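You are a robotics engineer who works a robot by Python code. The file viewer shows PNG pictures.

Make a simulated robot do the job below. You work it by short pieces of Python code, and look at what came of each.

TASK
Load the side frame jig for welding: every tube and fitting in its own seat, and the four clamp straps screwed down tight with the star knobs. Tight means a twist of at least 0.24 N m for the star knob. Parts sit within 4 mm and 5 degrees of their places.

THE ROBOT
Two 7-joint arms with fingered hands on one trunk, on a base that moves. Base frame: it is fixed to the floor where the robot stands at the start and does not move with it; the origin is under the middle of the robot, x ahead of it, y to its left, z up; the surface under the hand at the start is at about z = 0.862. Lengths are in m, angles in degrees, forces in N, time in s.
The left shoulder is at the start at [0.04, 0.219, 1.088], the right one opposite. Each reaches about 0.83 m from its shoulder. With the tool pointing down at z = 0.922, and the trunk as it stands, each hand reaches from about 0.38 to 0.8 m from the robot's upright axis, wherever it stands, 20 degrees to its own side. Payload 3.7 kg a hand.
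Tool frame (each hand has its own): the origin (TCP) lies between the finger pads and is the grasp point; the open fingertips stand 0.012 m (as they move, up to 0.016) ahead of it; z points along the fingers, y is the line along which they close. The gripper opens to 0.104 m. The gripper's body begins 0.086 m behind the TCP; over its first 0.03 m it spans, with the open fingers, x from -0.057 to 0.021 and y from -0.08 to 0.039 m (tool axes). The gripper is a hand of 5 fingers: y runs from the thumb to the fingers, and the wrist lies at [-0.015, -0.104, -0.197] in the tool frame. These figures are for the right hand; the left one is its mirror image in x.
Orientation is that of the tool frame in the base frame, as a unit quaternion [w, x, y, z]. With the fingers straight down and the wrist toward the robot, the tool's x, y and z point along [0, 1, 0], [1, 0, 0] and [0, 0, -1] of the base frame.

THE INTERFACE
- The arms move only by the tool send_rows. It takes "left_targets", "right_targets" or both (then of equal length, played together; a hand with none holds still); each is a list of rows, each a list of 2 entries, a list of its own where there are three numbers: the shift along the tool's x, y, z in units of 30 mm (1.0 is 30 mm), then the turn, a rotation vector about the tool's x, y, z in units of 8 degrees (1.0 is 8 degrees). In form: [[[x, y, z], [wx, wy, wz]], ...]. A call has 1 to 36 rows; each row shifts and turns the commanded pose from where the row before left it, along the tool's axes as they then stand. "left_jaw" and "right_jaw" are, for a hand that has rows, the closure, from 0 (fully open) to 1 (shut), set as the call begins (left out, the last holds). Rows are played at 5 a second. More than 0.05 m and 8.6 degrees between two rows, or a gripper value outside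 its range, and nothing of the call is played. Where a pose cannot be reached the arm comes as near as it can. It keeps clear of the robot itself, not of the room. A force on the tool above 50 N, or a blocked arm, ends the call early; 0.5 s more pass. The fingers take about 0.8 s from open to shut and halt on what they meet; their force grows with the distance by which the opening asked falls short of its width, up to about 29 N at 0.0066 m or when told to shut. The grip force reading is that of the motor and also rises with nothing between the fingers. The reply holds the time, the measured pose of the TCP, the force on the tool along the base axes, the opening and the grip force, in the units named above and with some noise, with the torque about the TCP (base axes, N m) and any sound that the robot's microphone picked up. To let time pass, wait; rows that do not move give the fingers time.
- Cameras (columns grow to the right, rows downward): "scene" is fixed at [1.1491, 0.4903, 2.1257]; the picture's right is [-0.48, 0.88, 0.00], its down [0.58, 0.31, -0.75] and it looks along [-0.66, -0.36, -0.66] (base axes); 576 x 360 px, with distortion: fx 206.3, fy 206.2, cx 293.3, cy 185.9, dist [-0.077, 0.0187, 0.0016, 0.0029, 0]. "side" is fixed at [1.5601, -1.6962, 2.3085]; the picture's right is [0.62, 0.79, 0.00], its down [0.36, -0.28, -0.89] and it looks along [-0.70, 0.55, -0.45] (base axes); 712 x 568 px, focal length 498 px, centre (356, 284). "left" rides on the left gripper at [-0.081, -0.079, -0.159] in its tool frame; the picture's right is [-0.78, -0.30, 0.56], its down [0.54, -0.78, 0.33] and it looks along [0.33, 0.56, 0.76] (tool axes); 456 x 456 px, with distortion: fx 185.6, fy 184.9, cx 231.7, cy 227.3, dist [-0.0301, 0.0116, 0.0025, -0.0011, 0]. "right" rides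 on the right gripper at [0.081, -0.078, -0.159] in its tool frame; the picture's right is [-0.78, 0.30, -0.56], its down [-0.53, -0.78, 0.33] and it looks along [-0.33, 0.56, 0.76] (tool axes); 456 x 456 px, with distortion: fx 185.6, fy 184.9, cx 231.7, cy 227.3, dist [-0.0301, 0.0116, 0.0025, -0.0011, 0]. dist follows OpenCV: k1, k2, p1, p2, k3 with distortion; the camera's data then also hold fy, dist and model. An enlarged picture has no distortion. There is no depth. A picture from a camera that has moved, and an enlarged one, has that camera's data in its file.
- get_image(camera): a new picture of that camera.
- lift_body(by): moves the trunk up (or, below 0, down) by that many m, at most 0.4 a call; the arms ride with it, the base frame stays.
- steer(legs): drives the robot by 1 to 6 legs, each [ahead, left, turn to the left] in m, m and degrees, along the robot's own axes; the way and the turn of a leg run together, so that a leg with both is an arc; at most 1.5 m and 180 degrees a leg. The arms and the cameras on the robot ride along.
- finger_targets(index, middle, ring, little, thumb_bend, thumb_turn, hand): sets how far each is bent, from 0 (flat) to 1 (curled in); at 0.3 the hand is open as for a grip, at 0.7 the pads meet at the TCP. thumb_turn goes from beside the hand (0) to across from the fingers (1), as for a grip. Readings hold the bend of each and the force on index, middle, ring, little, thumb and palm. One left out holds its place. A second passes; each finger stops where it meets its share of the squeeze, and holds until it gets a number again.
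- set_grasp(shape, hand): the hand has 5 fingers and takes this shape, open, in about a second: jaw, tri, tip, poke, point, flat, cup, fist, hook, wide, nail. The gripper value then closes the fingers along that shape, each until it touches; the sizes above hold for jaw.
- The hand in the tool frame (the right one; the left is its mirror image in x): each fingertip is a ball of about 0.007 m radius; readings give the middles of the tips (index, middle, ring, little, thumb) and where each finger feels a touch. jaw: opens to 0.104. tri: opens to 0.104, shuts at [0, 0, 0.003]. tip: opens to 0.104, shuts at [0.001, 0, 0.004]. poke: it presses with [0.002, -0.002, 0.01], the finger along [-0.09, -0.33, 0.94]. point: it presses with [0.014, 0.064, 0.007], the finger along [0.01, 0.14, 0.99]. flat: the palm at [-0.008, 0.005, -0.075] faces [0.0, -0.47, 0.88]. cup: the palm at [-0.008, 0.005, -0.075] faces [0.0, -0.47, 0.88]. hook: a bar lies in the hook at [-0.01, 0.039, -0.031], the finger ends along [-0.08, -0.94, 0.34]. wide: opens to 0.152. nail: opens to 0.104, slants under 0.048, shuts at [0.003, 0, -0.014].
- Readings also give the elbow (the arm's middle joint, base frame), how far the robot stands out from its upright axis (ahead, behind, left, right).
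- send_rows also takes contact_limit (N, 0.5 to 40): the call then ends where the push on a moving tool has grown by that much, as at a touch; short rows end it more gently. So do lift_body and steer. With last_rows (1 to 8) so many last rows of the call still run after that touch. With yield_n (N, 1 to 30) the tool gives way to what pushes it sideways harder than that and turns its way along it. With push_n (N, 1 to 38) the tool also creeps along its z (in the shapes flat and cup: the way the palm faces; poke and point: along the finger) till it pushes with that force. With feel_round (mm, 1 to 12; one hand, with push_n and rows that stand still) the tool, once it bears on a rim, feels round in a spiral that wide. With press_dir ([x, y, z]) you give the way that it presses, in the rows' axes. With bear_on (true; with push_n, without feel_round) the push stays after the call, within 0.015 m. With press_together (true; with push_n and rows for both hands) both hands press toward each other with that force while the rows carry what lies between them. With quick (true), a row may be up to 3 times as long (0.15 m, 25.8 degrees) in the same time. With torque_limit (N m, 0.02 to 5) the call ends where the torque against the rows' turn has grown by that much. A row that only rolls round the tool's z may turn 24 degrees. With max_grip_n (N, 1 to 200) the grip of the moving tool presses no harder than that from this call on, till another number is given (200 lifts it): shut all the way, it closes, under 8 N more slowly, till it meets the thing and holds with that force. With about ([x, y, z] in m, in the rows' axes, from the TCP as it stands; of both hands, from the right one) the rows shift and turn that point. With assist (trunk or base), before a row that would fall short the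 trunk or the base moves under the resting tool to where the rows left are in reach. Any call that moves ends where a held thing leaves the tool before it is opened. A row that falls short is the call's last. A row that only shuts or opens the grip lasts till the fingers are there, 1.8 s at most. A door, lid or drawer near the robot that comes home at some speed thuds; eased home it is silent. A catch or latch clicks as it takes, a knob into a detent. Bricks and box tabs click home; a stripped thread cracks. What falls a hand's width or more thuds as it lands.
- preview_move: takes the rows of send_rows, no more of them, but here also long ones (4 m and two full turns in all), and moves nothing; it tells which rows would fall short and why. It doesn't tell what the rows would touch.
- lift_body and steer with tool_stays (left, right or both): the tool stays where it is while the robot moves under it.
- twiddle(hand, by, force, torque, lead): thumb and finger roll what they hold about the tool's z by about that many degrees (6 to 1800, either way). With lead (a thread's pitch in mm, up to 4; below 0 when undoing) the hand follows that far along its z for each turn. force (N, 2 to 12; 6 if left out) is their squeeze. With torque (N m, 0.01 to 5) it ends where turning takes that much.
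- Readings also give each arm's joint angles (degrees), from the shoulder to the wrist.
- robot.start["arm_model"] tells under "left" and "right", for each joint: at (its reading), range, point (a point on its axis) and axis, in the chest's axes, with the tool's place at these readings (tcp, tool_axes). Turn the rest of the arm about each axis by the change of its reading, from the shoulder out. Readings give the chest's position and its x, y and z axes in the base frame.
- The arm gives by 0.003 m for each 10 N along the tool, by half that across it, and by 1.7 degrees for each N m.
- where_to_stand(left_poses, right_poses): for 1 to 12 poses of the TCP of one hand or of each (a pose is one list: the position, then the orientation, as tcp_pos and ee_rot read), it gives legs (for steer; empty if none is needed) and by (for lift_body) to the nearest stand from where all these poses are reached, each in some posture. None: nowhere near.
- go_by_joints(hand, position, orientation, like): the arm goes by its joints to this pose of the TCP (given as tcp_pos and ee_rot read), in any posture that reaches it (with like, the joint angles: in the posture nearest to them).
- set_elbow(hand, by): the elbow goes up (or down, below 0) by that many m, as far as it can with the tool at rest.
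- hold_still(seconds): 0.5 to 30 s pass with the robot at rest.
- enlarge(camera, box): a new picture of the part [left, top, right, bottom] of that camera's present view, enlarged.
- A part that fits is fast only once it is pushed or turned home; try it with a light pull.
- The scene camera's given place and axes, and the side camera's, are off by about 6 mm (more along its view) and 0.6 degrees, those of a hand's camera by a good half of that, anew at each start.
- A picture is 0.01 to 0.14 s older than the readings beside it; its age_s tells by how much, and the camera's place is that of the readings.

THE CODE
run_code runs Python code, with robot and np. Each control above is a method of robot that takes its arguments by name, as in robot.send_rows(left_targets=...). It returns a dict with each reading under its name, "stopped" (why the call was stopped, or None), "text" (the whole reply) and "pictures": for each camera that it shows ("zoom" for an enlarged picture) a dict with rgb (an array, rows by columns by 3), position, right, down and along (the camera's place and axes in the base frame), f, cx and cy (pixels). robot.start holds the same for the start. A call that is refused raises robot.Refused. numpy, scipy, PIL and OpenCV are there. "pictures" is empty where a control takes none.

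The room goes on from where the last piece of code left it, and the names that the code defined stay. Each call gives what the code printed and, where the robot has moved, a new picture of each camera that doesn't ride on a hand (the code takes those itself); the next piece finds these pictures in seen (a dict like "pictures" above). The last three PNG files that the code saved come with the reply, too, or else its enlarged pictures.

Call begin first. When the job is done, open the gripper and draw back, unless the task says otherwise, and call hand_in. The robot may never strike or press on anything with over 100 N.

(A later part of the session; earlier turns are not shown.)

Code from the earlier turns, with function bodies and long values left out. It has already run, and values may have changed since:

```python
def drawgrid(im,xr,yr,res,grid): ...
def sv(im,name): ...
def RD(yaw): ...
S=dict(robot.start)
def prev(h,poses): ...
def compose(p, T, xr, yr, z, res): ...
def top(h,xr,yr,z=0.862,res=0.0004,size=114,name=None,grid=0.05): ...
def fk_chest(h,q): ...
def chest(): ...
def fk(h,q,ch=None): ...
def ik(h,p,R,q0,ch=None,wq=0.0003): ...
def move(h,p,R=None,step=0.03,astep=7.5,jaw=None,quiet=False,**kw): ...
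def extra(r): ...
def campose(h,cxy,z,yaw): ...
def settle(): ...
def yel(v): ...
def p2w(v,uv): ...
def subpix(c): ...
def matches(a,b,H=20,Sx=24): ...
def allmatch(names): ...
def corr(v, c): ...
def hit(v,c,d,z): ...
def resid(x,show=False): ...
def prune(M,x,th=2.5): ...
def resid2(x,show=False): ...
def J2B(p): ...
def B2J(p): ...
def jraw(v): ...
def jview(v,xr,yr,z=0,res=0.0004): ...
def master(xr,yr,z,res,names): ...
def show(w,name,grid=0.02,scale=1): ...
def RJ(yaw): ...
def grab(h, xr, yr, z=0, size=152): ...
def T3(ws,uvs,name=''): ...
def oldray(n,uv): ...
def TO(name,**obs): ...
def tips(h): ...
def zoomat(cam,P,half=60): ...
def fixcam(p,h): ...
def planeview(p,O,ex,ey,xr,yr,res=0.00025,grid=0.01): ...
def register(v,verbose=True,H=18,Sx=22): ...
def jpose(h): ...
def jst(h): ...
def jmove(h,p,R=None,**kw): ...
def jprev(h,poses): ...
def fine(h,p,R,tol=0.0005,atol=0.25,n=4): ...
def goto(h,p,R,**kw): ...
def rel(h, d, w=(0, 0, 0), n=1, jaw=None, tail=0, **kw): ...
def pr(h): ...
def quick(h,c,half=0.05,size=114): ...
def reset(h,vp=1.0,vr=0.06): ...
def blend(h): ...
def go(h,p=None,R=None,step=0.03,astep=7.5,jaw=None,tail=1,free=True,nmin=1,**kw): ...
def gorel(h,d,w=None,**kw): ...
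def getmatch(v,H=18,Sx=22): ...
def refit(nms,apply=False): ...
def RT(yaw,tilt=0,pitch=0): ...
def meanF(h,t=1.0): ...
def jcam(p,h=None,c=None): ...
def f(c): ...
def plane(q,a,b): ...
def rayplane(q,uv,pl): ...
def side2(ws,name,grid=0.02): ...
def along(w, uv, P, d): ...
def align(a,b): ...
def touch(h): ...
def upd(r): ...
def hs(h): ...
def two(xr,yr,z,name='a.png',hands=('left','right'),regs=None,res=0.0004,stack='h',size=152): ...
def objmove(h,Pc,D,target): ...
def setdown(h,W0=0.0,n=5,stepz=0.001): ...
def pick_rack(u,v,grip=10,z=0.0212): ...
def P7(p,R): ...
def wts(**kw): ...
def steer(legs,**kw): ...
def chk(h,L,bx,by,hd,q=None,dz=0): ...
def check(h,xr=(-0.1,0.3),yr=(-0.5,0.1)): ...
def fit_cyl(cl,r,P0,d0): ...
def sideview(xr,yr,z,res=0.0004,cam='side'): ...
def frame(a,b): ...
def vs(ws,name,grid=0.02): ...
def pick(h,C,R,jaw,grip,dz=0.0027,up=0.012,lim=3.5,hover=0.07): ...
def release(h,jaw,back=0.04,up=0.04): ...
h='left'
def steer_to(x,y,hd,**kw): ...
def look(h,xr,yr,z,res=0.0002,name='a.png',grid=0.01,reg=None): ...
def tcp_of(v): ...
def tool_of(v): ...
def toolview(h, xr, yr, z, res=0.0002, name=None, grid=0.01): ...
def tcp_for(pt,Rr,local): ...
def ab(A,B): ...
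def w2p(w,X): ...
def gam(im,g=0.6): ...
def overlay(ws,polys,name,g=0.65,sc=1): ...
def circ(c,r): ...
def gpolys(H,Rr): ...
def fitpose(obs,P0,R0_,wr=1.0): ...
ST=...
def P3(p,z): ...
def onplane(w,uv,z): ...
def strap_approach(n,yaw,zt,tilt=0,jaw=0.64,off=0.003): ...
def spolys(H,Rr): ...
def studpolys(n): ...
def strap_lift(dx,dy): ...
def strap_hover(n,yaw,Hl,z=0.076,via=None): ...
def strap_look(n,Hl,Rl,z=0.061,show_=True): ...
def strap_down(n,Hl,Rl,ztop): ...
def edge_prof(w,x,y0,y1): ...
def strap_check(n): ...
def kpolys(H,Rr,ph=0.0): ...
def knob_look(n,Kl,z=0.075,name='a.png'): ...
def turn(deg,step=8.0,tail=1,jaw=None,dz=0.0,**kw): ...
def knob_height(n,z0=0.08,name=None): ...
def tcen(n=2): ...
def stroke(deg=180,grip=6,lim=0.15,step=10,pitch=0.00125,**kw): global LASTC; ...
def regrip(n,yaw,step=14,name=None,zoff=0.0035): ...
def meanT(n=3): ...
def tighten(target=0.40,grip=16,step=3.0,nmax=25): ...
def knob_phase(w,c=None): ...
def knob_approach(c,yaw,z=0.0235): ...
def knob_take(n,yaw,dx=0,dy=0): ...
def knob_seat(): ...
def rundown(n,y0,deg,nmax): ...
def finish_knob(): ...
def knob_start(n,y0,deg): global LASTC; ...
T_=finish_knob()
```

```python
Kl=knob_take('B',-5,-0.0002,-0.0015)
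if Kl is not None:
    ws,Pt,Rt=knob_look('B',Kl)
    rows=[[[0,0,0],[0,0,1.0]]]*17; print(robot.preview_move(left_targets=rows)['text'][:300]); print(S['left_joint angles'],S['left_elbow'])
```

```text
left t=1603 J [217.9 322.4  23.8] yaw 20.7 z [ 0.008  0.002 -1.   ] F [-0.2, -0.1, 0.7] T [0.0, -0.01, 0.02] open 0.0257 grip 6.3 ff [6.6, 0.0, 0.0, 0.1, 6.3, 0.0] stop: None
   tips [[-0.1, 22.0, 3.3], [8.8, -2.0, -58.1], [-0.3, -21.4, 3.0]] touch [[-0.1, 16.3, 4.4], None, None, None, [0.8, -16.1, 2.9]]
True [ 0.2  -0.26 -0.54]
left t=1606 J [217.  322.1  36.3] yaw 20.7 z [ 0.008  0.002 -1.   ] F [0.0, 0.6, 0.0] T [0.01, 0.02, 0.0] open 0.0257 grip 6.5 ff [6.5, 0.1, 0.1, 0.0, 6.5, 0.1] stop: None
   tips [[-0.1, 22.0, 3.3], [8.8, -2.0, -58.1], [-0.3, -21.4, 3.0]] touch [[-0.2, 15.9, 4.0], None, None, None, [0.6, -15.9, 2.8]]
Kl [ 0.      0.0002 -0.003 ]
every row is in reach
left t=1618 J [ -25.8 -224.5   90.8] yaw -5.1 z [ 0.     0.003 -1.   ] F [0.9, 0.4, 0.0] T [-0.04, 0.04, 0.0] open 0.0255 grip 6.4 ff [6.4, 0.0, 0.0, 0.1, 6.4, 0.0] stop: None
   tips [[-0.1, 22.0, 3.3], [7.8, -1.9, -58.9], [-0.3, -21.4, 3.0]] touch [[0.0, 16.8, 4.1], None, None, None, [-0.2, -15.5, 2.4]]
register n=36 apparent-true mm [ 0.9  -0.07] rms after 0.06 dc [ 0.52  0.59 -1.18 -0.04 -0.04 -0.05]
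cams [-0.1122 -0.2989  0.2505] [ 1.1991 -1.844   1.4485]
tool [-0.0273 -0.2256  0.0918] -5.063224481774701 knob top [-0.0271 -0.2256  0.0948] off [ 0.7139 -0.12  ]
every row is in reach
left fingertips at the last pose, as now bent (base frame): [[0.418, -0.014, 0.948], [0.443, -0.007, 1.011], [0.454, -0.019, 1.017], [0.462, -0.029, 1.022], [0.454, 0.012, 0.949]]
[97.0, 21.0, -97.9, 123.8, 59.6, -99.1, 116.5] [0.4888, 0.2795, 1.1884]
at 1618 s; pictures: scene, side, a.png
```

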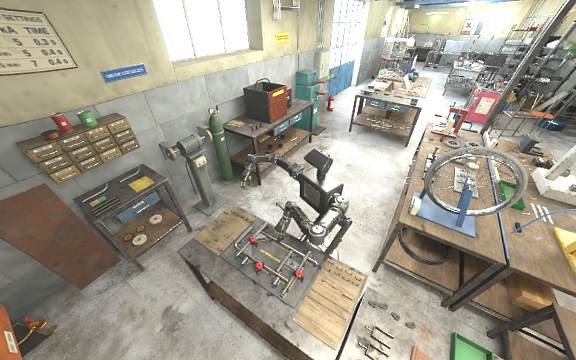

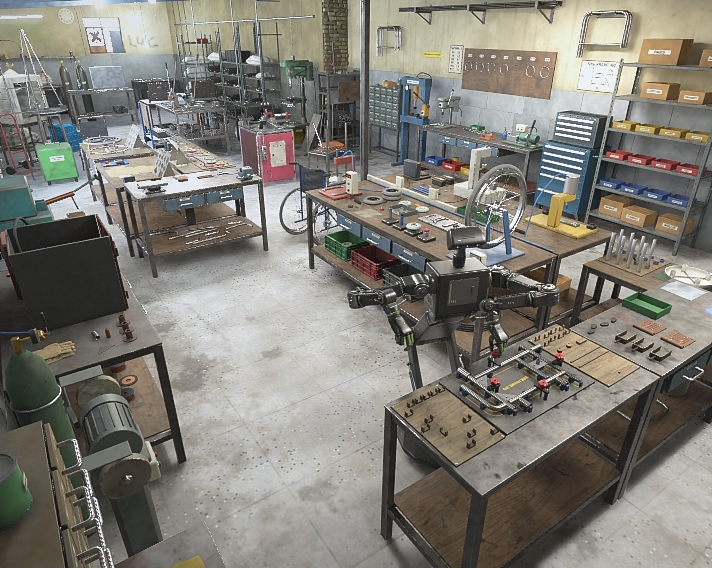

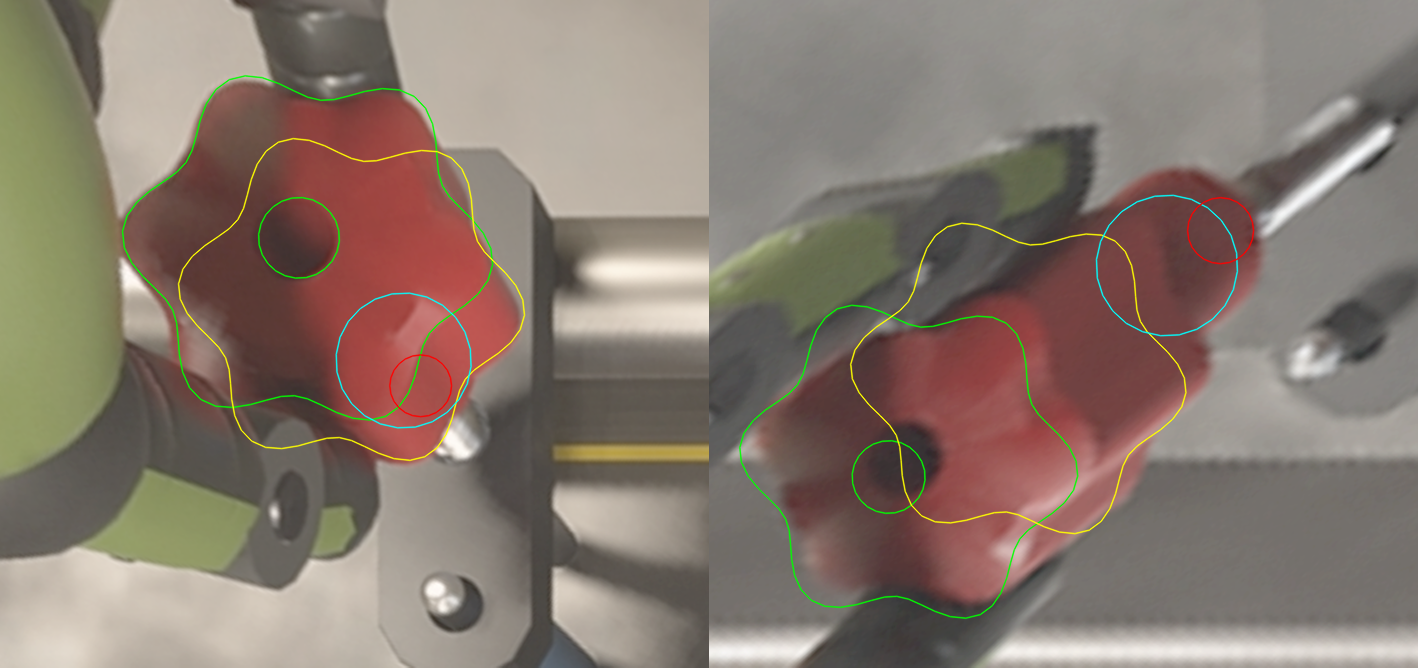

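```python
X=T3(ws,[(298/1.25,241/1.25),(195/1.25,459/1.25)],'knob top'); off=X[:2]-np.array(ST['B'][0]); print(off*1e3)
gorel(h,np.r_[-off*0.7,0],free=False,tail=0)
z=knob_seat()
if z<0.083:
    zt=knob_start('B',-5,120)
    if zt is not None and zt<0.083: print(rundown('B',-5,120,3)); print(S['left_joint angles'],S['left_elbow'])
else: knob_look('B',Kl)
```

```text
knob top   [ -26.7 -225.    93. ] res [0.3 0.3]
[1.1279 0.5178]
NOTE: stopped in row 6 (left hand): the force on the tool changed by as much as was asked; the commanded pose now lies on the row's line, as far along as the tool got
left t=1620 J [ -30.8 -226.1   87. ] yaw -5.1 z [ 0.     0.003 -1.   ] F [0.5, -0.3, 0.6] T [0.01, -0.02, -0.03] open 0.0255 grip 5.1 ff [6.6, 0.0, 0.0, 0.1, 6.4, 0.1] stop: stopped in row 6 (left hand): the force on the tool changed by as much as was asked; the commanded pose now lies on the row's line, as far along as the tool got
   tips [[-0.1, 22.0, 3.3], [7.8, -1.9, -58.9], [-0.3, -21.4, 3.0]] touch [[0.2, 16.8, 3.5], None, None, None, [0.3, -17.0, 3.1]]
False [0.52 0.02 0.14]
register n=38 apparent-true mm [-1.68 -0.44] rms after 0.06 dc [-0.66 -0.4  -0.45  0.06 -0.05 -0.09]
cams [-0.1145 -0.2998  0.2458] [ 1.1991 -1.844   1.4485]
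tool [-0.0293 -0.2267  0.0871] -5.025429149057561 knob top [-0.0291 -0.2267  0.0901] off [-1.3412 -1.1982]
at 1621 s; pictures: scene, side, a.png
```

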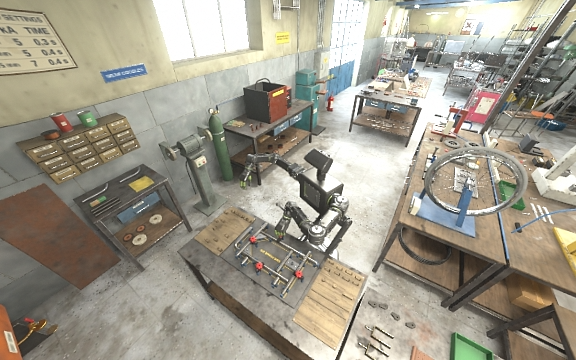

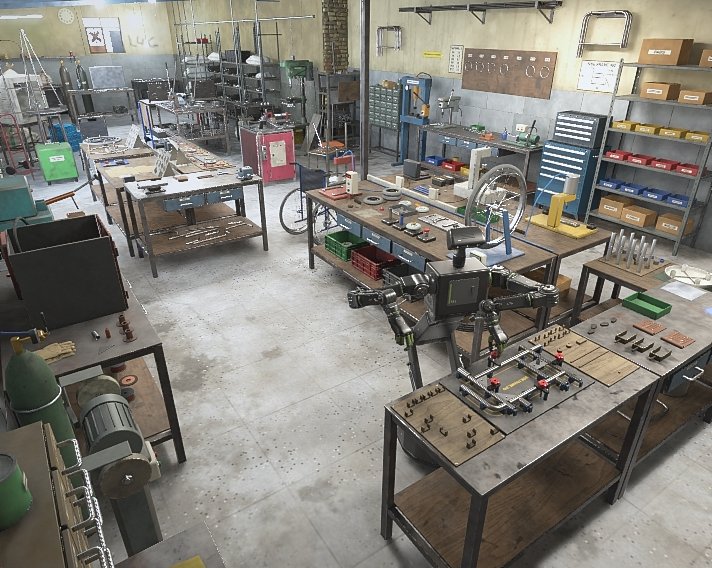

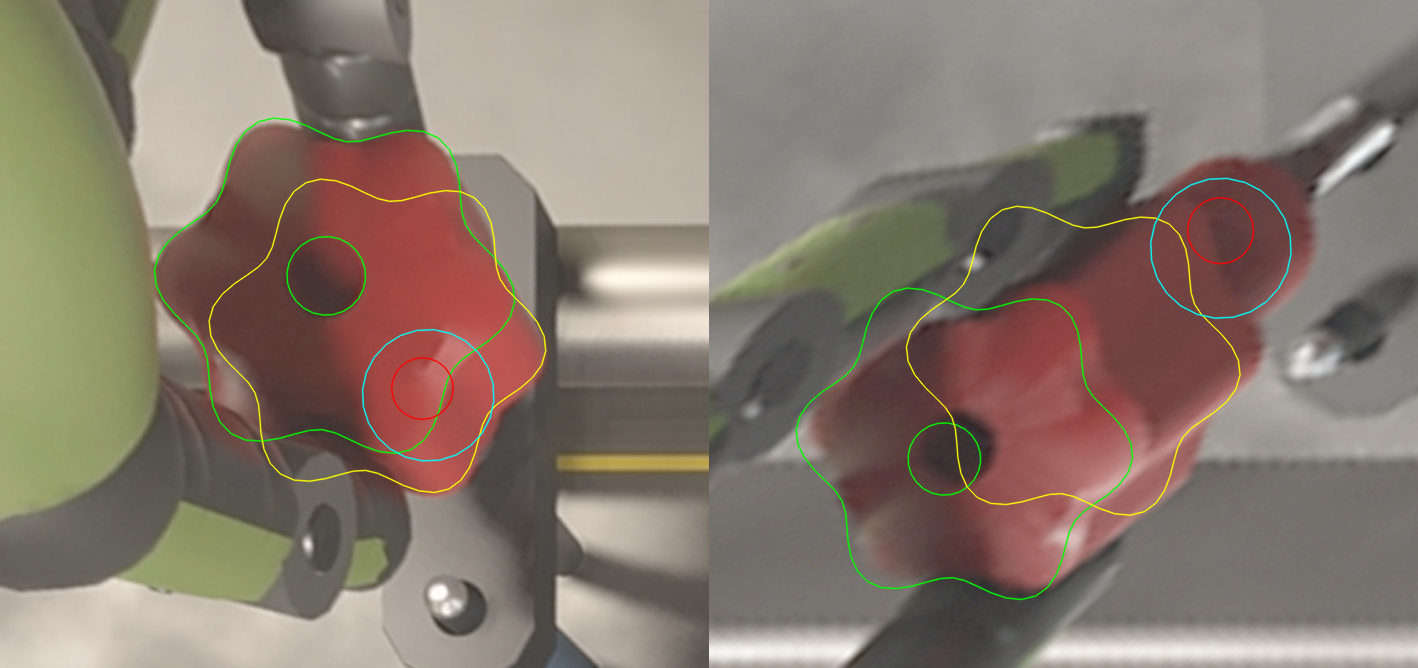

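```python
X=T3(ws,[(325/1.25,276/1.25),(249/1.25,447/1.25)],'knob top'); off=X[:2]-np.array(ST['B'][0]); print(off*1e3)
gorel(h,np.r_[-off*0.9,0.0006],free=False,tail=1)
ok=gorel(h,[0,0,-0.012],step=0.001,free=False,contact_limit=2.0); hs(h); print(ok,meanF(h,0.6)); z=jpose(h)[0][2]
if z<0.083:
    zt=knob_start('B',-5,120)
    if zt is not None and zt<0.083: print(rundown('B',-5,120,3)); print(S['left_joint angles'],S['left_elbow'])
else: ws,Pt,Rt=knob_look('B',Kl)
```

```text
knob top   [ -28.7 -226.5   89.2] res [0.6 0.6]
[-0.8795 -0.9788]
NOTE: stopped in row 11 (left hand): the force on the tool changed by as much as was asked; the commanded pose now lies on the row's line, as far along as the tool got
left t=1624 J [ -28.8 -224.1   78.9] yaw -5.1 z [ 0.     0.003 -1.   ] F [0.2, -0.5, -0.9] T [0.03, 0.01, -0.02] open 0.0261 grip 5.7 ff [6.6, 0.0, 0.0, 0.0, 5.8, 0.0] stop: stopped in row 11 (left hand): the force on the tool changed by as much as was asked; the commanded pose now lies on the row's line, as far along as the tool got
   tips [[0.1, 21.3, 4.0], [7.8, -1.9, -58.9], [-0.3, -21.4, 3.0]] touch [[0.9, 16.6, 4.5], None, None, None, [0.2, -16.3, 3.1]]
False [ 0.14 -0.18 -0.67]
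left t=1629 J [ -26.6 -225.3   77.9] yaw -124.8 z [-0.004  0.001 -1.   ] F [3.2, -1.5, 2.4] T [0.01, 0.0, 0.02] open 0.0261 grip 6.2 ff [6.4, 0.0, 0.0, 0.0, 7.0, 0.0] stop: None
   tips [[0.4, 22.3, 4.8], [7.8, -1.9, -58.9], [-0.3, -21.4, 3.0]] touch [[-0.2, 17.0, 3.2], None, None, None, [0.0, -17.1, 3.7]]
knob top z 0.0800 lateral -0.2 score 39
  grip open 0.0305 centre [-0.1  0.   3.3] F [0.2, 0.8, 0.9]
  turned 120.4 p [ -28.3 -225.7   77.8] F [1.5, -1.8, -0.5] T [-0.03, -0.01, 0.03] ff [5.7, 0.1, 0.0, 0.1, 5.2, 0.0] stop None
knob top z 0.0795 lateral -0.3 score 36
  grip open 0.0318 centre [-0.4  0.1  3.7] F [-1.3, 0.6, 0.4]
  turned 120.0 p [ -26.5 -225.7   76.9] F [0.9, -1.7, 0.4] T [-0.03, -0.02, 0.06] ff [5.6, 0.0, 0.1, 0.0, 4.7, 0.0] stop None
knob top z 0.0791 lateral -0.2 score 35
  grip open 0.0311 centre [-0.9 -0.9  3.4] F [-0.1, -0.7, -0.8]
  turned 120.1 p [ -29.  -225.9   75.5] F [1.0, -1.4, -0.3] T [-0.01, -0.02, 0.04] ff [5.2, 0.0, 0.1, 0.0, 4.7, 0.1] stop None
knob top z 0.0786 lateral -0.3 score 30
False
[98.0, 19.9, -103.7, 123.3, 58.2, -94.9, 119.6] [0.4854, 0.2732, 1.2031]
at 1667 s; pictures: scene, side, b.png
```

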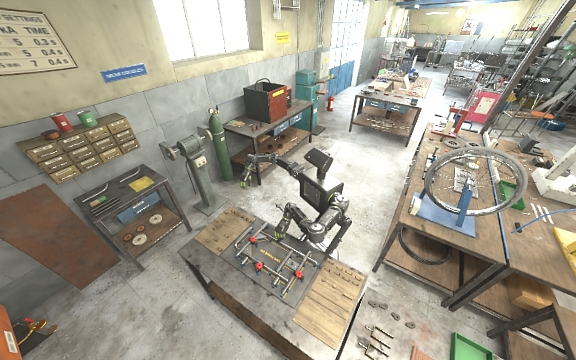

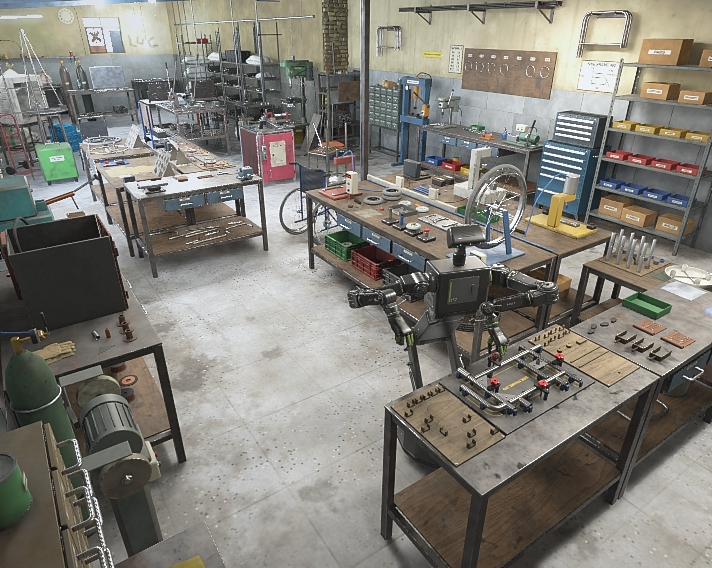

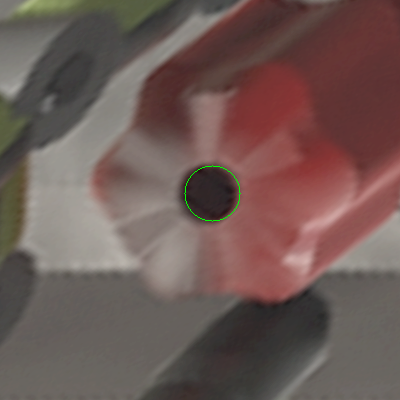

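```python
print(rundown('B',-5,120,10)); hs(h); print(meanT(2)); print(S['left_joint angles'],S['left_elbow'])
```

```text
grip open 0.0304 centre [0.8 0.  3.6] F [-0.1, 0.2, -0.9]
  turned 119.9 p [ -28.1 -225.3   75.4] F [1.7, -1.4, 0.4] T [-0.01, -0.01, 0.02] ff [5.9, 0.0, 0.0, 0.1, 5.2, 0.0] stop None
knob top z 0.0782 lateral -0.4 score 28
  grip open 0.0261 centre [ 0.2 -0.7  3.5] F [-1.2, 0.5, -0.7]
  turned 120.0 p [ -28.4 -225.8   74.7] F [2.6, -0.9, 0.5] T [0.04, 0.0, 0.04] ff [5.9, 0.0, 0.0, 0.0, 6.9, 0.1] stop None
knob top z 0.0778 lateral -0.2 score 30
  grip open 0.0305 centre [-0.7  0.   3.3] F [0.1, 0.5, -0.4]
  turned 120.0 p [ -26.7 -225.6   73.7] F [1.5, -1.5, -0.2] T [-0.04, 0.03, 0.07] ff [4.9, 0.0, 0.0, 0.0, 4.9, 0.0] stop None
knob top z 0.0773 lateral -0.2 score 28
  grip open 0.0314 centre [-0.5  0.1  3.4] F [-1.0, -0.2, -0.3]
  turned 120.0 p [ -27.  -226.    73.6] F [0.4, 0.2, -0.3] T [0.0, -0.01, 0.03] ff [4.9, 0.0, 0.1, 0.1, 5.1, 0.0] stop None
knob top z 0.0770 lateral -0.4 score 30
  grip open 0.0287 centre [0.3 0.3 3.2] F [-1.4, -0.4, -0.3]
  turned 120.1 p [ -27.  -225.3   73.1] F [0.2, -0.6, -0.5] T [0.01, -0.02, 0.03] ff [6.3, 0.0, 0.1, 0.0, 5.9, 0.0] stop None
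knob top z 0.0765 lateral -0.4 score 33
  grip open 0.0304 centre [ 0.6 -0.1  3.3] F [-0.5, -1.0, -0.6]
  turned 119.9 p [ -27.1 -225.3   73.1] F [-1.0, 0.3, 0.3] T [-0.01, 0.03, 0.06] ff [6.2, 0.1, 0.1, 0.1, 5.7, 0.0] stop None
knob top z 0.0762 lateral -0.2 score 30
  grip open 0.0273 centre [ 0.  -0.9  3.4] F [-1.8, 0.4, 0.5]
  turned 119.8 p [ -28.6 -225.6   72.3] F [1.8, -2.8, 0.5] T [-0.01, 0.0, 0.01] ff [6.4, 0.1, 0.0, 0.1, 5.8, 0.0] stop None
knob top z 0.0757 lateral -0.2 score 31
  grip open 0.0312 centre [-0.3 -0.1  3.5] F [1.1, 0.5, -0.5]
  turned 120.1 p [ -26.6 -226.    73. ] F [-0.8, -1.8, 0.3] T [-0.05, 0.0, 0.03] ff [6.8, 0.0, 0.0, 0.0, 4.4, 0.0] stop None
knob top z 0.0754 lateral -0.3 score 35
  grip open 0.0314 centre [-0.4 -1.2  4.1] F [0.1, -0.4, -0.6]
NOTE: stopped in row 7 (left hand): the torque grew by the amount asked; the commanded pose is now the measured one
  turned 57.1 p [ -26.1 -225.2   71.8] F [0.4, -1.8, 0.8] T [-0.07, 0.0, 0.16] ff [6.7, 0.0, 0.0, 0.0, 5.5, 0.0] stop stopped in row 7 (left hand): the torque grew by the amount asked; the commanded pose is now the measured one
True
left t=1758 J [ -26.1 -225.2   71.8] yaw -62.3 z [-0.     0.008 -1.   ] F [0.4, -1.8, 0.8] T [-0.07, 0.0, 0.16] open 0.032 grip 5.5 ff [6.7, 0.0, 0.0, 0.0, 5.5, 0.0] stop: stopped in row 7 (left hand): the torque grew by the amount asked; the commanded pose is now the measured one
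   tips [[-0.5, 20.7, 3.8], [8.2, -1.8, -58.3], [-2.4, -23.4, 1.8]] touch [[-0.3, 15.4, 3.6], None, None, None, [0.1, -19.2, 1.6]]
[-0.045 -0.025  0.15 ]
[107.8, 36.3, -114.9, 125.4, 60.0, -47.1, 61.0] [0.4784, 0.366, 1.2287]
at 1759 s; pictures: scene, side, b.png
```

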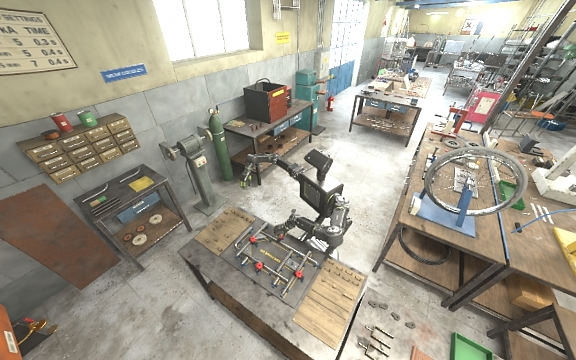

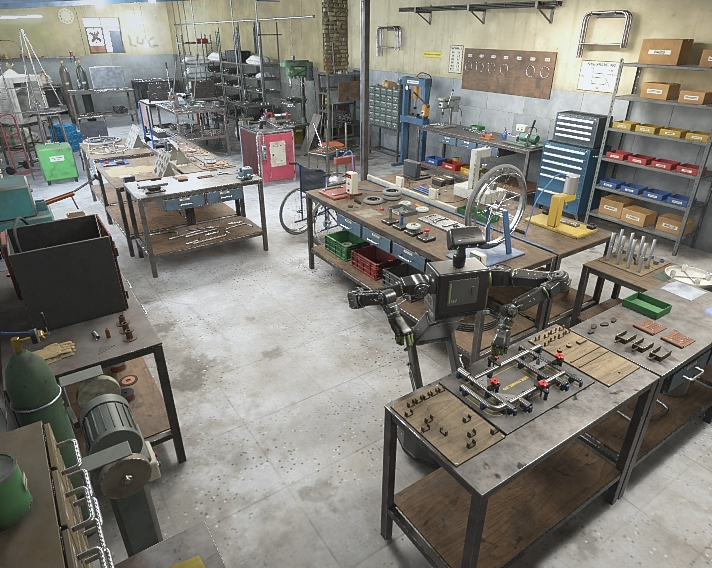

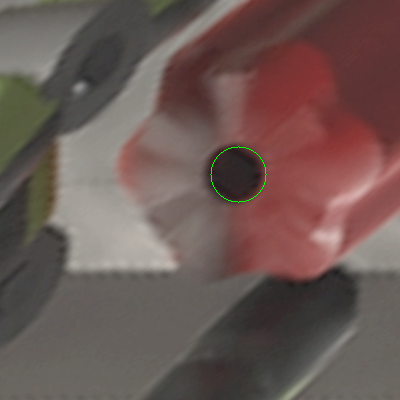

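```python
T_=finish_knob()
if T_>0.36:
    gorel(h,[0,0,0.03],step=0.006,contact_limit=2.5,tail=0); gorel(h,[0,0,0.04])
    print(go(h,[0.10,-0.10,0.20],RD(-40))); hs(h)
```

```text
grip 0.0288 [16.2, 0.1, 0.0, 0.0, 15.3, 0.0] [-0.0006 -0.0005  0.0033] T [-0.015  0.     0.205]
  yaw -65.9 Tz 0.227 F [-0.7, -0.39, 0.17] open 0.0287 touch [-0.8, 16.3, 4.2] [0.6, -18.3, 3.5] stop None
  yaw -70.0 Tz 0.237 F [-2.67, -0.8, 0.23] open 0.0285 touch [-0.9, 16.8, 4.0] [1.3, -18.0, 2.8] stop None
  yaw -74.1 Tz 0.247 F [-2.72, -0.49, 0.32] open 0.0289 touch [-1.0, 16.9, 3.8] [1.1, -18.8, 2.9] stop None
  yaw -77.9 Tz 0.267 F [-2.51, -2.84, 0.21] open 0.0289 touch [-0.9, 17.5, 3.9] [0.9, -18.3, 3.9] stop None
  yaw -81.9 Tz 0.280 F [-2.02, -3.3, -0.07] open 0.0288 touch [-0.5, 17.2, 4.1] [0.0, -18.2, 2.5] stop None
  yaw -85.8 Tz 0.303 F [-1.49, -2.36, -0.34] open 0.0288 touch [-0.9, 16.8, 4.4] [1.2, -18.7, 3.7] stop None
  yaw -90.0 Tz 0.333 F [-2.21, 0.85, -0.02] open 0.0284 touch [-1.1, 16.8, 4.1] [0.6, -18.4, 2.6] stop None
  yaw -93.6 Tz 0.337 F [-1.9, 1.16, -0.04] open 0.0284 touch [-1.0, 17.2, 4.6] [1.1, -18.6, 2.8] stop None
  yaw -97.7 Tz 0.347 F [-0.93, -0.93, 0.12] open 0.0283 touch [-1.0, 17.2, 4.3] [0.9, -17.2, 3.3] stop None
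  yaw -101.7 Tz 0.350 F [-1.37, 1.17, -0.13] open 0.0283 touch [-0.8, 17.1, 4.2] [1.2, -18.0, 3.1] stop None
  yaw -106.0 Tz 0.393 F [-2.37, -1.53, -0.06] open 0.0284 touch [-1.3, 17.5, 3.9] [-0.2, -17.4, 2.6] stop None
  yaw -109.8 Tz 0.407 F [-1.2, 0.75, -0.02] open 0.0284 touch [-0.7, 17.4, 4.2] [-0.2, -18.9, 2.4] stop None
free torque [ 0.     -0.0067 -0.0233]
left t=1786 J [ -27.7 -225.    72.8] yaw -110.6 z [-0.003  0.009 -1.   ] F [0.0, -0.4, 0.3] T [0.0, -0.01, -0.01] open 0.05 grip 0.0 ff [0.0, 0.1, 0.0, 0.0, 0.0, 0.0] stop: None
   tips [[-0.2, 32.0, 4.3], [7.3, -4.5, -47.4], [-0.7, -32.6, 2.5]] touch [None, None, None, None, None]
True
left t=1791 J [ 99.8 -99.4 200.2] yaw -39.9 z [ 0.004 -0.003 -1.   ] F [0.1, -0.5, -0.7] T [0.02, -0.03, 0.0] open 0.05 grip 0.1 ff [0.0, 0.0, 0.0, 0.0, 0.0, 0.0] stop: None
   tips [[-0.2, 32.0, 4.3], [7.3, -4.5, -47.4], [-0.7, -32.6, 2.5]] touch [None, None, None, None, None]
at 1791 s; pictures: scene, side, a.png
```

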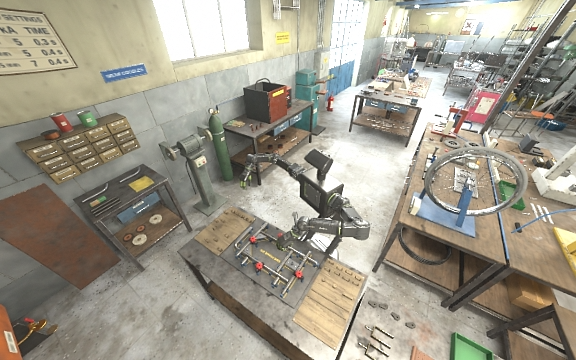

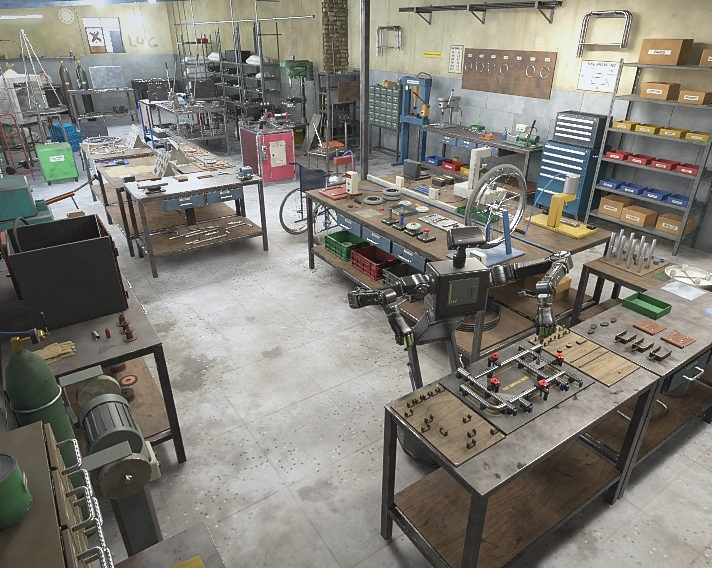

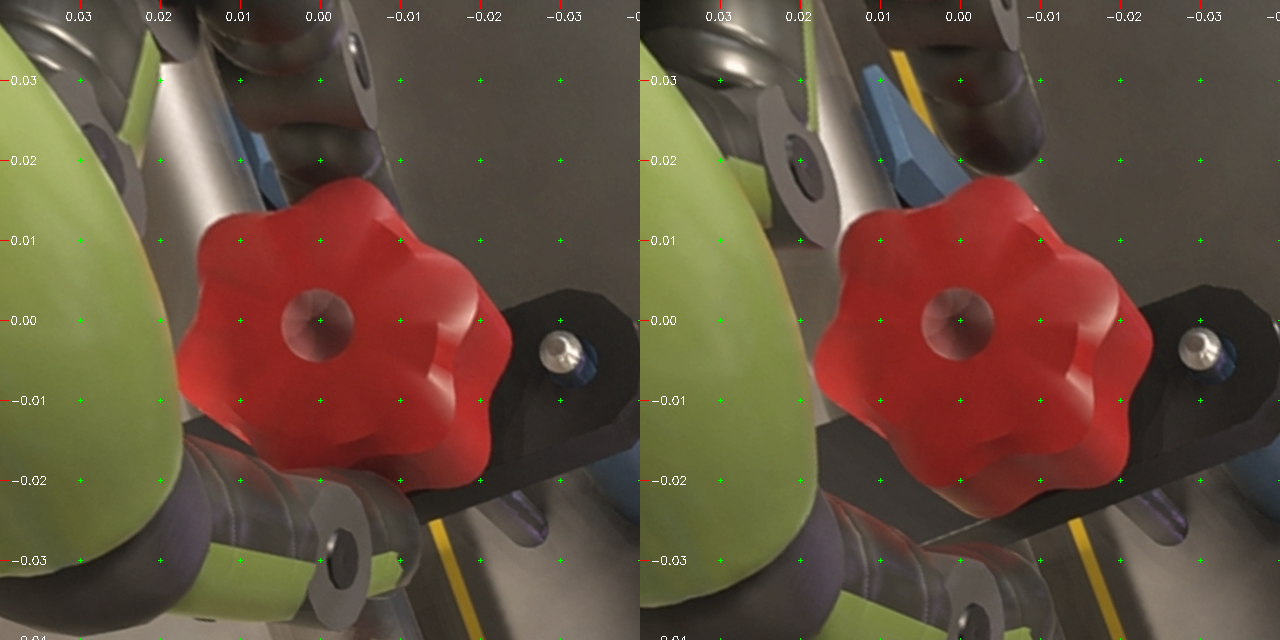

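```python
def survey(p,yaw,xr,yr,name,res=0.00035):
    ok=go(h,p,RD(yaw)); v=grab(h,(xr[0]-0.03,xr[1]+0.03),(yr[0]-0.03,yr[1]+0.03),0,152); register(v); w=jview(v,xr,yr,0.027,res); w['v']=v
    im=gam(w['rgb'],0.8).copy(); drawgrid(im,w['xr'],w['yr'],w['res'],0.02); sv(im,name); print(ok,w['position']); return w
print(jprev(h,[([0.27,-0.03,0.20],RD(-35)),([0.23,-0.25,0.20],RD(-60))]))
wA=survey([0.27,-0.03,0.20],-35,(-0.08,0.30),(-0.26,0.11),'a.png',res=0.0004)
wB=survey([0.20,-0.33,0.19],-30,(-0.10,0.28),(-0.50,-0.17),'b.png',res=0.0004)
```

```text
every row is in reach
register n=12 apparent-true mm [ 1.97 -1.94] rms after 0.03 dc [ 1.03  1.05 -0.49 -0.19  0.03  0.12]
True [ 0.1589 -0.0509  0.3596]
register n=45 apparent-true mm [ 1.03 -0.86] rms after 0.02 dc [-0.07  0.58 -0.86 -0.05  0.   -0.02]
True [ 0.094  -0.3612  0.3495]
at 1796 s; pictures: scene, side, a.png, b.png
```

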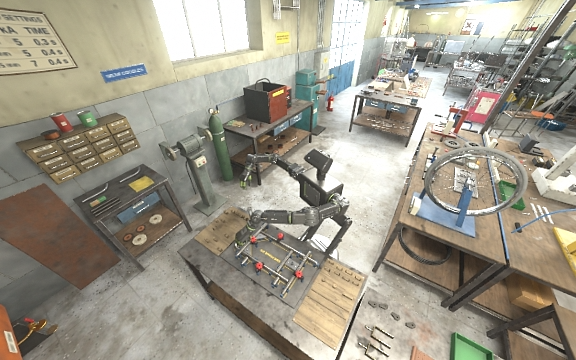

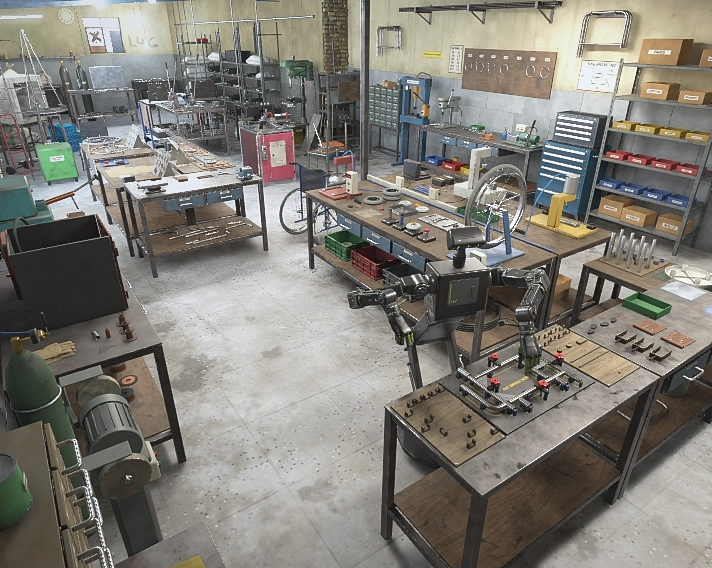

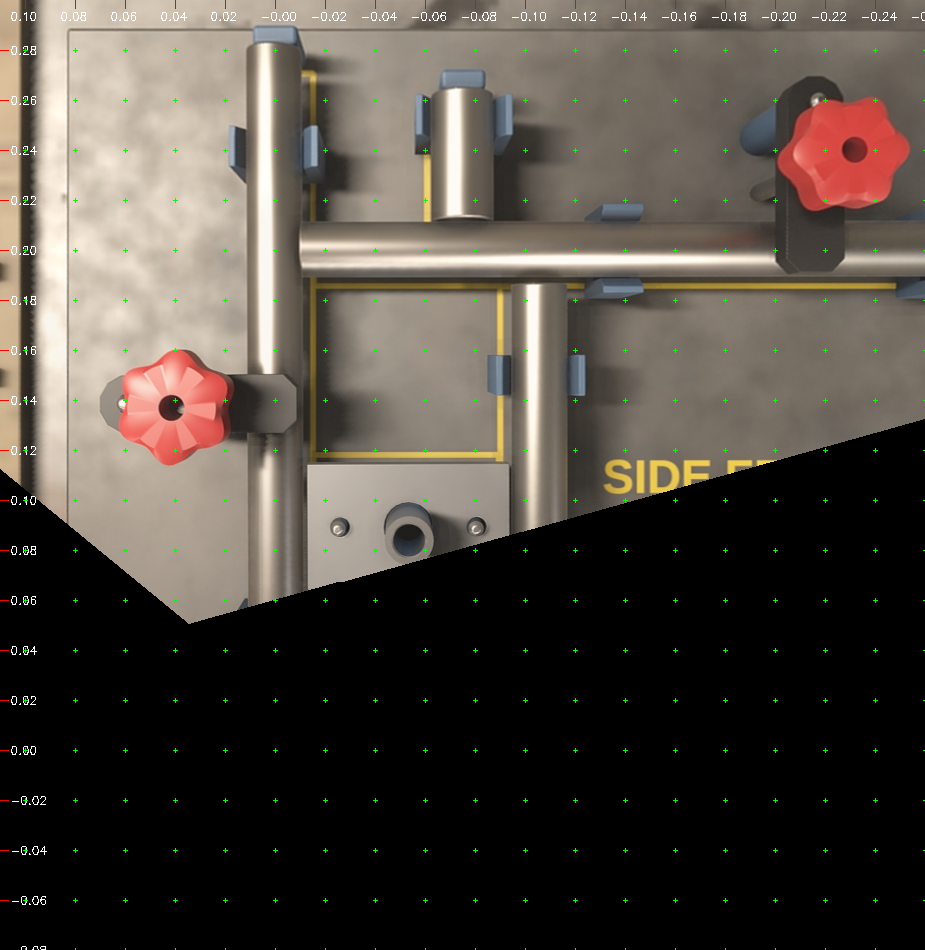

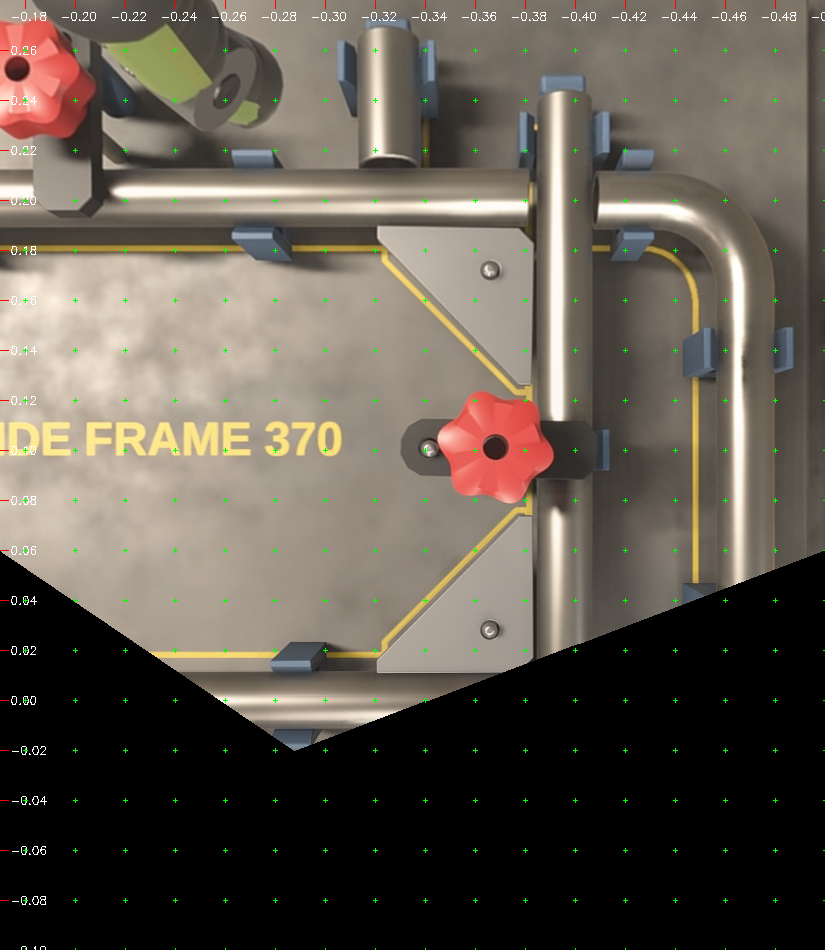

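```python
print(jprev(h,[([0.07,-0.36,0.19],RD(-35)),([0.07,-0.02,0.20],RD(-40))]))
wC=survey([0.07,-0.36,0.19],-35,(-0.11,0.10),(-0.51,-0.17),'a.png',res=0.00033)
wD=survey([0.07,-0.02,0.20],-40,(-0.09,0.13),(-0.26,0.11),'b.png',res=0.00033)
w2=sideview((-0.12,0.32),(-0.52,0.14),0.027,res=0.0005); show(w2,'c.png',grid=0.05)
```

```text
every row is in reach
register n=49 apparent-true mm [1.42 0.26] rms after 0.04 dc [ 0.68  0.69 -0.84  0.05 -0.01 -0.13]
True [-0.0405 -0.3795  0.3505]
register n=49 apparent-true mm [0.54 0.98] rms after 0.06 dc [ 1.14 -0.67 -1.36 -0.04 -0.09 -0.05]
True [-0.043  -0.0309  0.3615]
at 1800 s; pictures: scene, side, a.png, b.png, c.png
```

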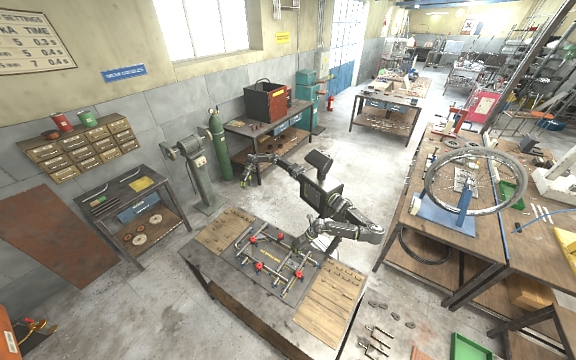

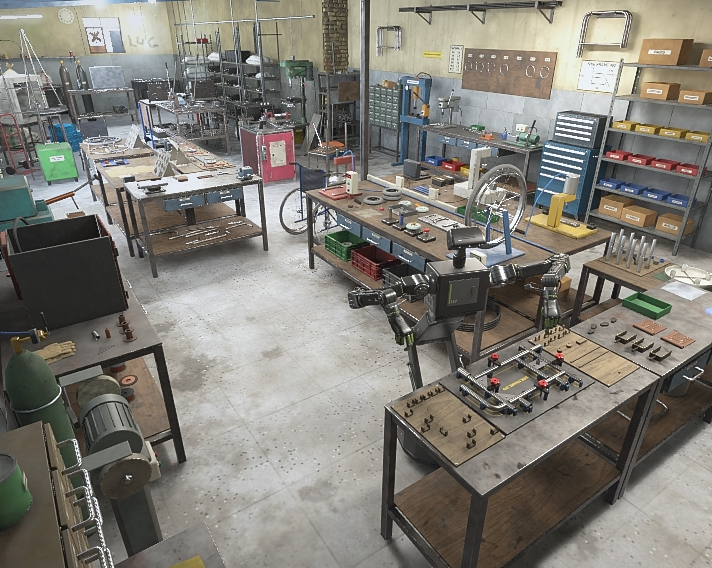

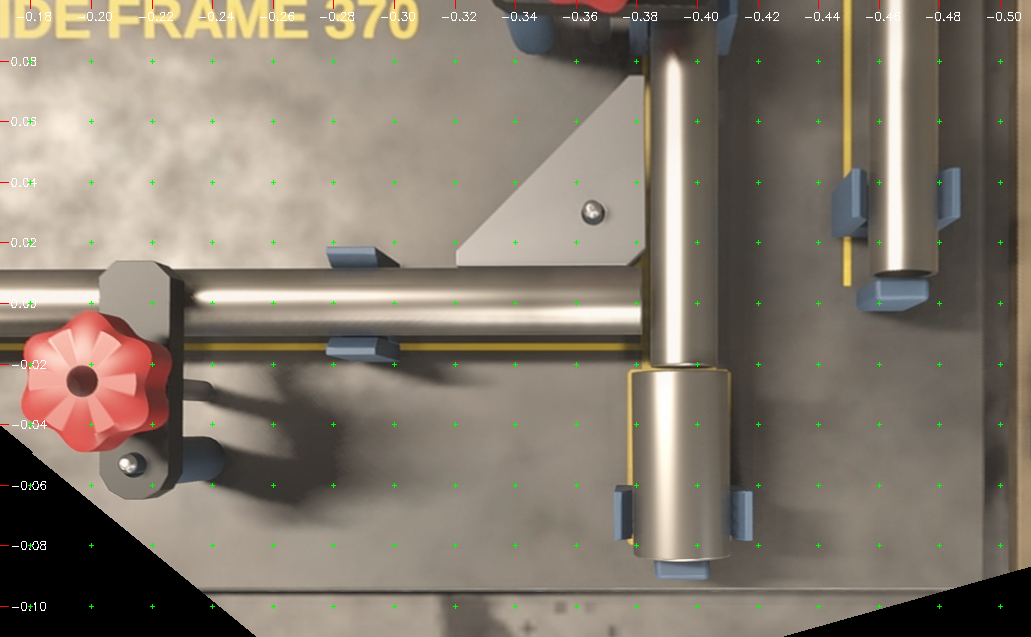

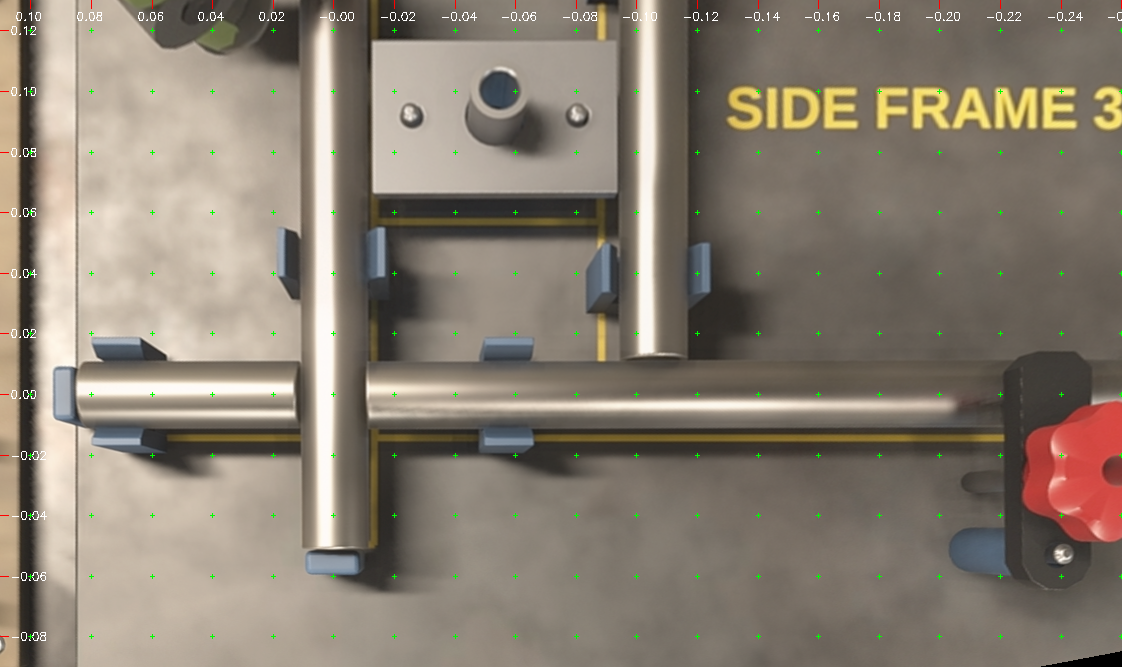

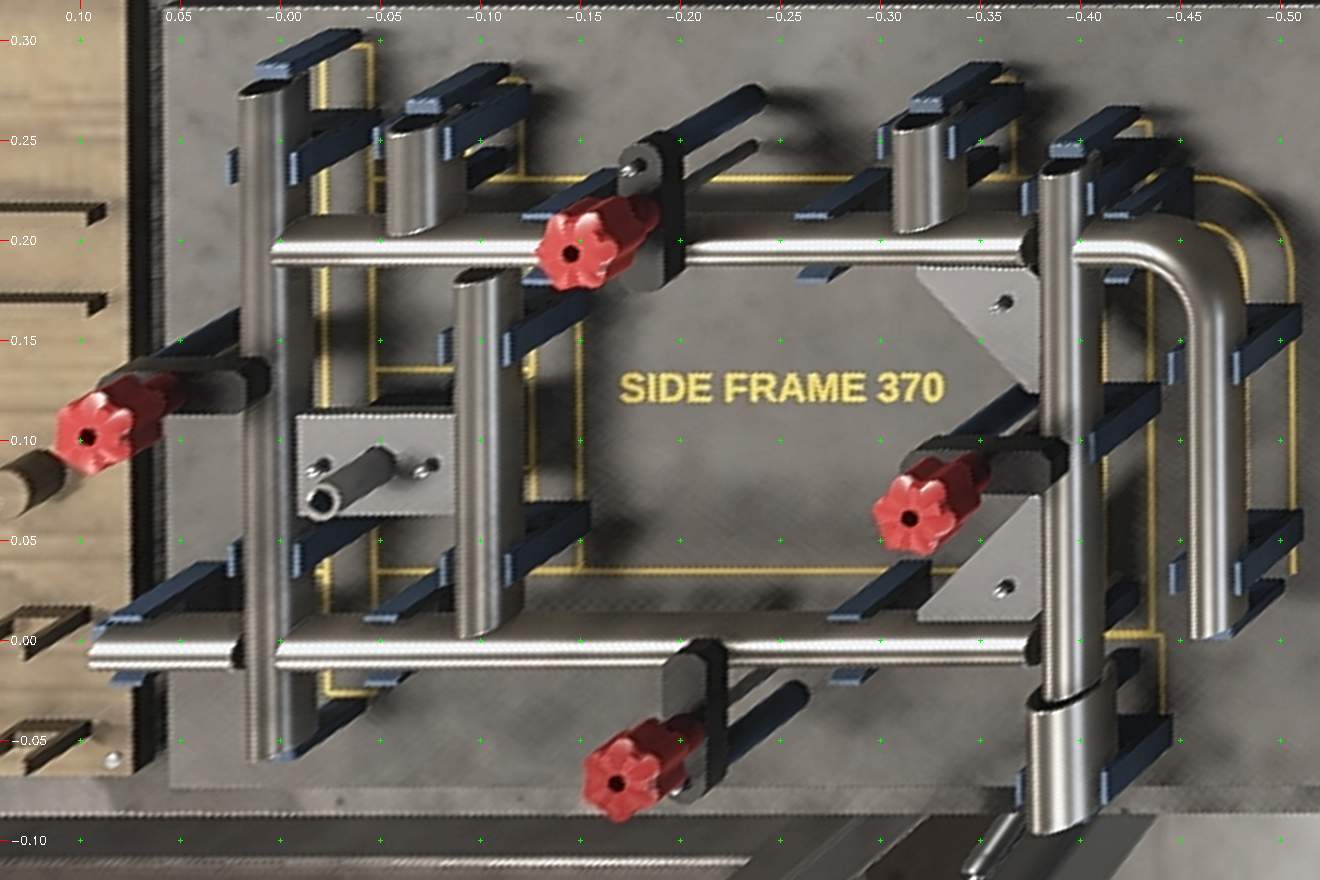

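```python
upd(robot.set_grasp(shape='jaw',hand='left')); upd(robot.set_grasp(shape='jaw',hand='right'))
go('left',jaw=0.0,tail=3,max_grip_n=200); go('right',jaw=0.0,tail=3)
Pj=np.array([-0.08,0.30,0.27]); t=jprev('left',[(Pj,RD(10))]); print(t)
if 'every row' in t: print(go('left',Pj,RD(10)))
r=upd(robot.hold_still(seconds=3)); hs('left'); hs('right'); print(S['left_elbow'],S['stands out'])
w2=sideview((-0.12,0.38),(-0.85,0.40),0.027,res=0.0009); show(w2,'c.png',grid=0.1)
for n in 'LTRB': knob_height(n,z0=0.076)
```

```text
every row is in reach
True
left t=1811 J [-78.2 299.6 271.2] yaw 9.7 z [-0.001 -0.004 -1.   ] F [0.0, -0.1, -0.5] T [0.02, -0.02, -0.02] open 0.1031 grip 0.0 ff [0.0, 0.0, 0.0, 0.0, 0.0, 0.0] stop: None
   tips [[-6.1, 57.5, 2.9], [10.9, 59.2, 4.0], [0.4, -60.1, 1.6]] touch [None, None, None, None, None]
right t=1811 J [-188.4 -649.9  208.1] yaw 0.0 z [ 0.006  0.003 -1.   ] F [0.6, -0.4, -1.1] T [0.03, -0.02, -0.03] open 0.1032 grip 0.1 ff [0.0, 0.1, 0.0, 0.0, 0.0, 0.0] stop: None
   tips [[5.8, 54.1, 4.2], [-10.9, 58.6, 3.9], [0.2, -58.9, 1.5]] touch [None, None, None, None, None]
[0.1526, 0.6228, 1.1022] [0.476, 0.35, 0.589, 0.598]
knob top z 0.0766 lateral 0.4 score 113
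knob top z 0.0765 lateral 0.4 score 111
knob top z 0.0752 lateral 0.3 score 108
knob top z 0.0754 lateral 0.1 score 117
at 1811 s; pictures: scene, side, c.png
```

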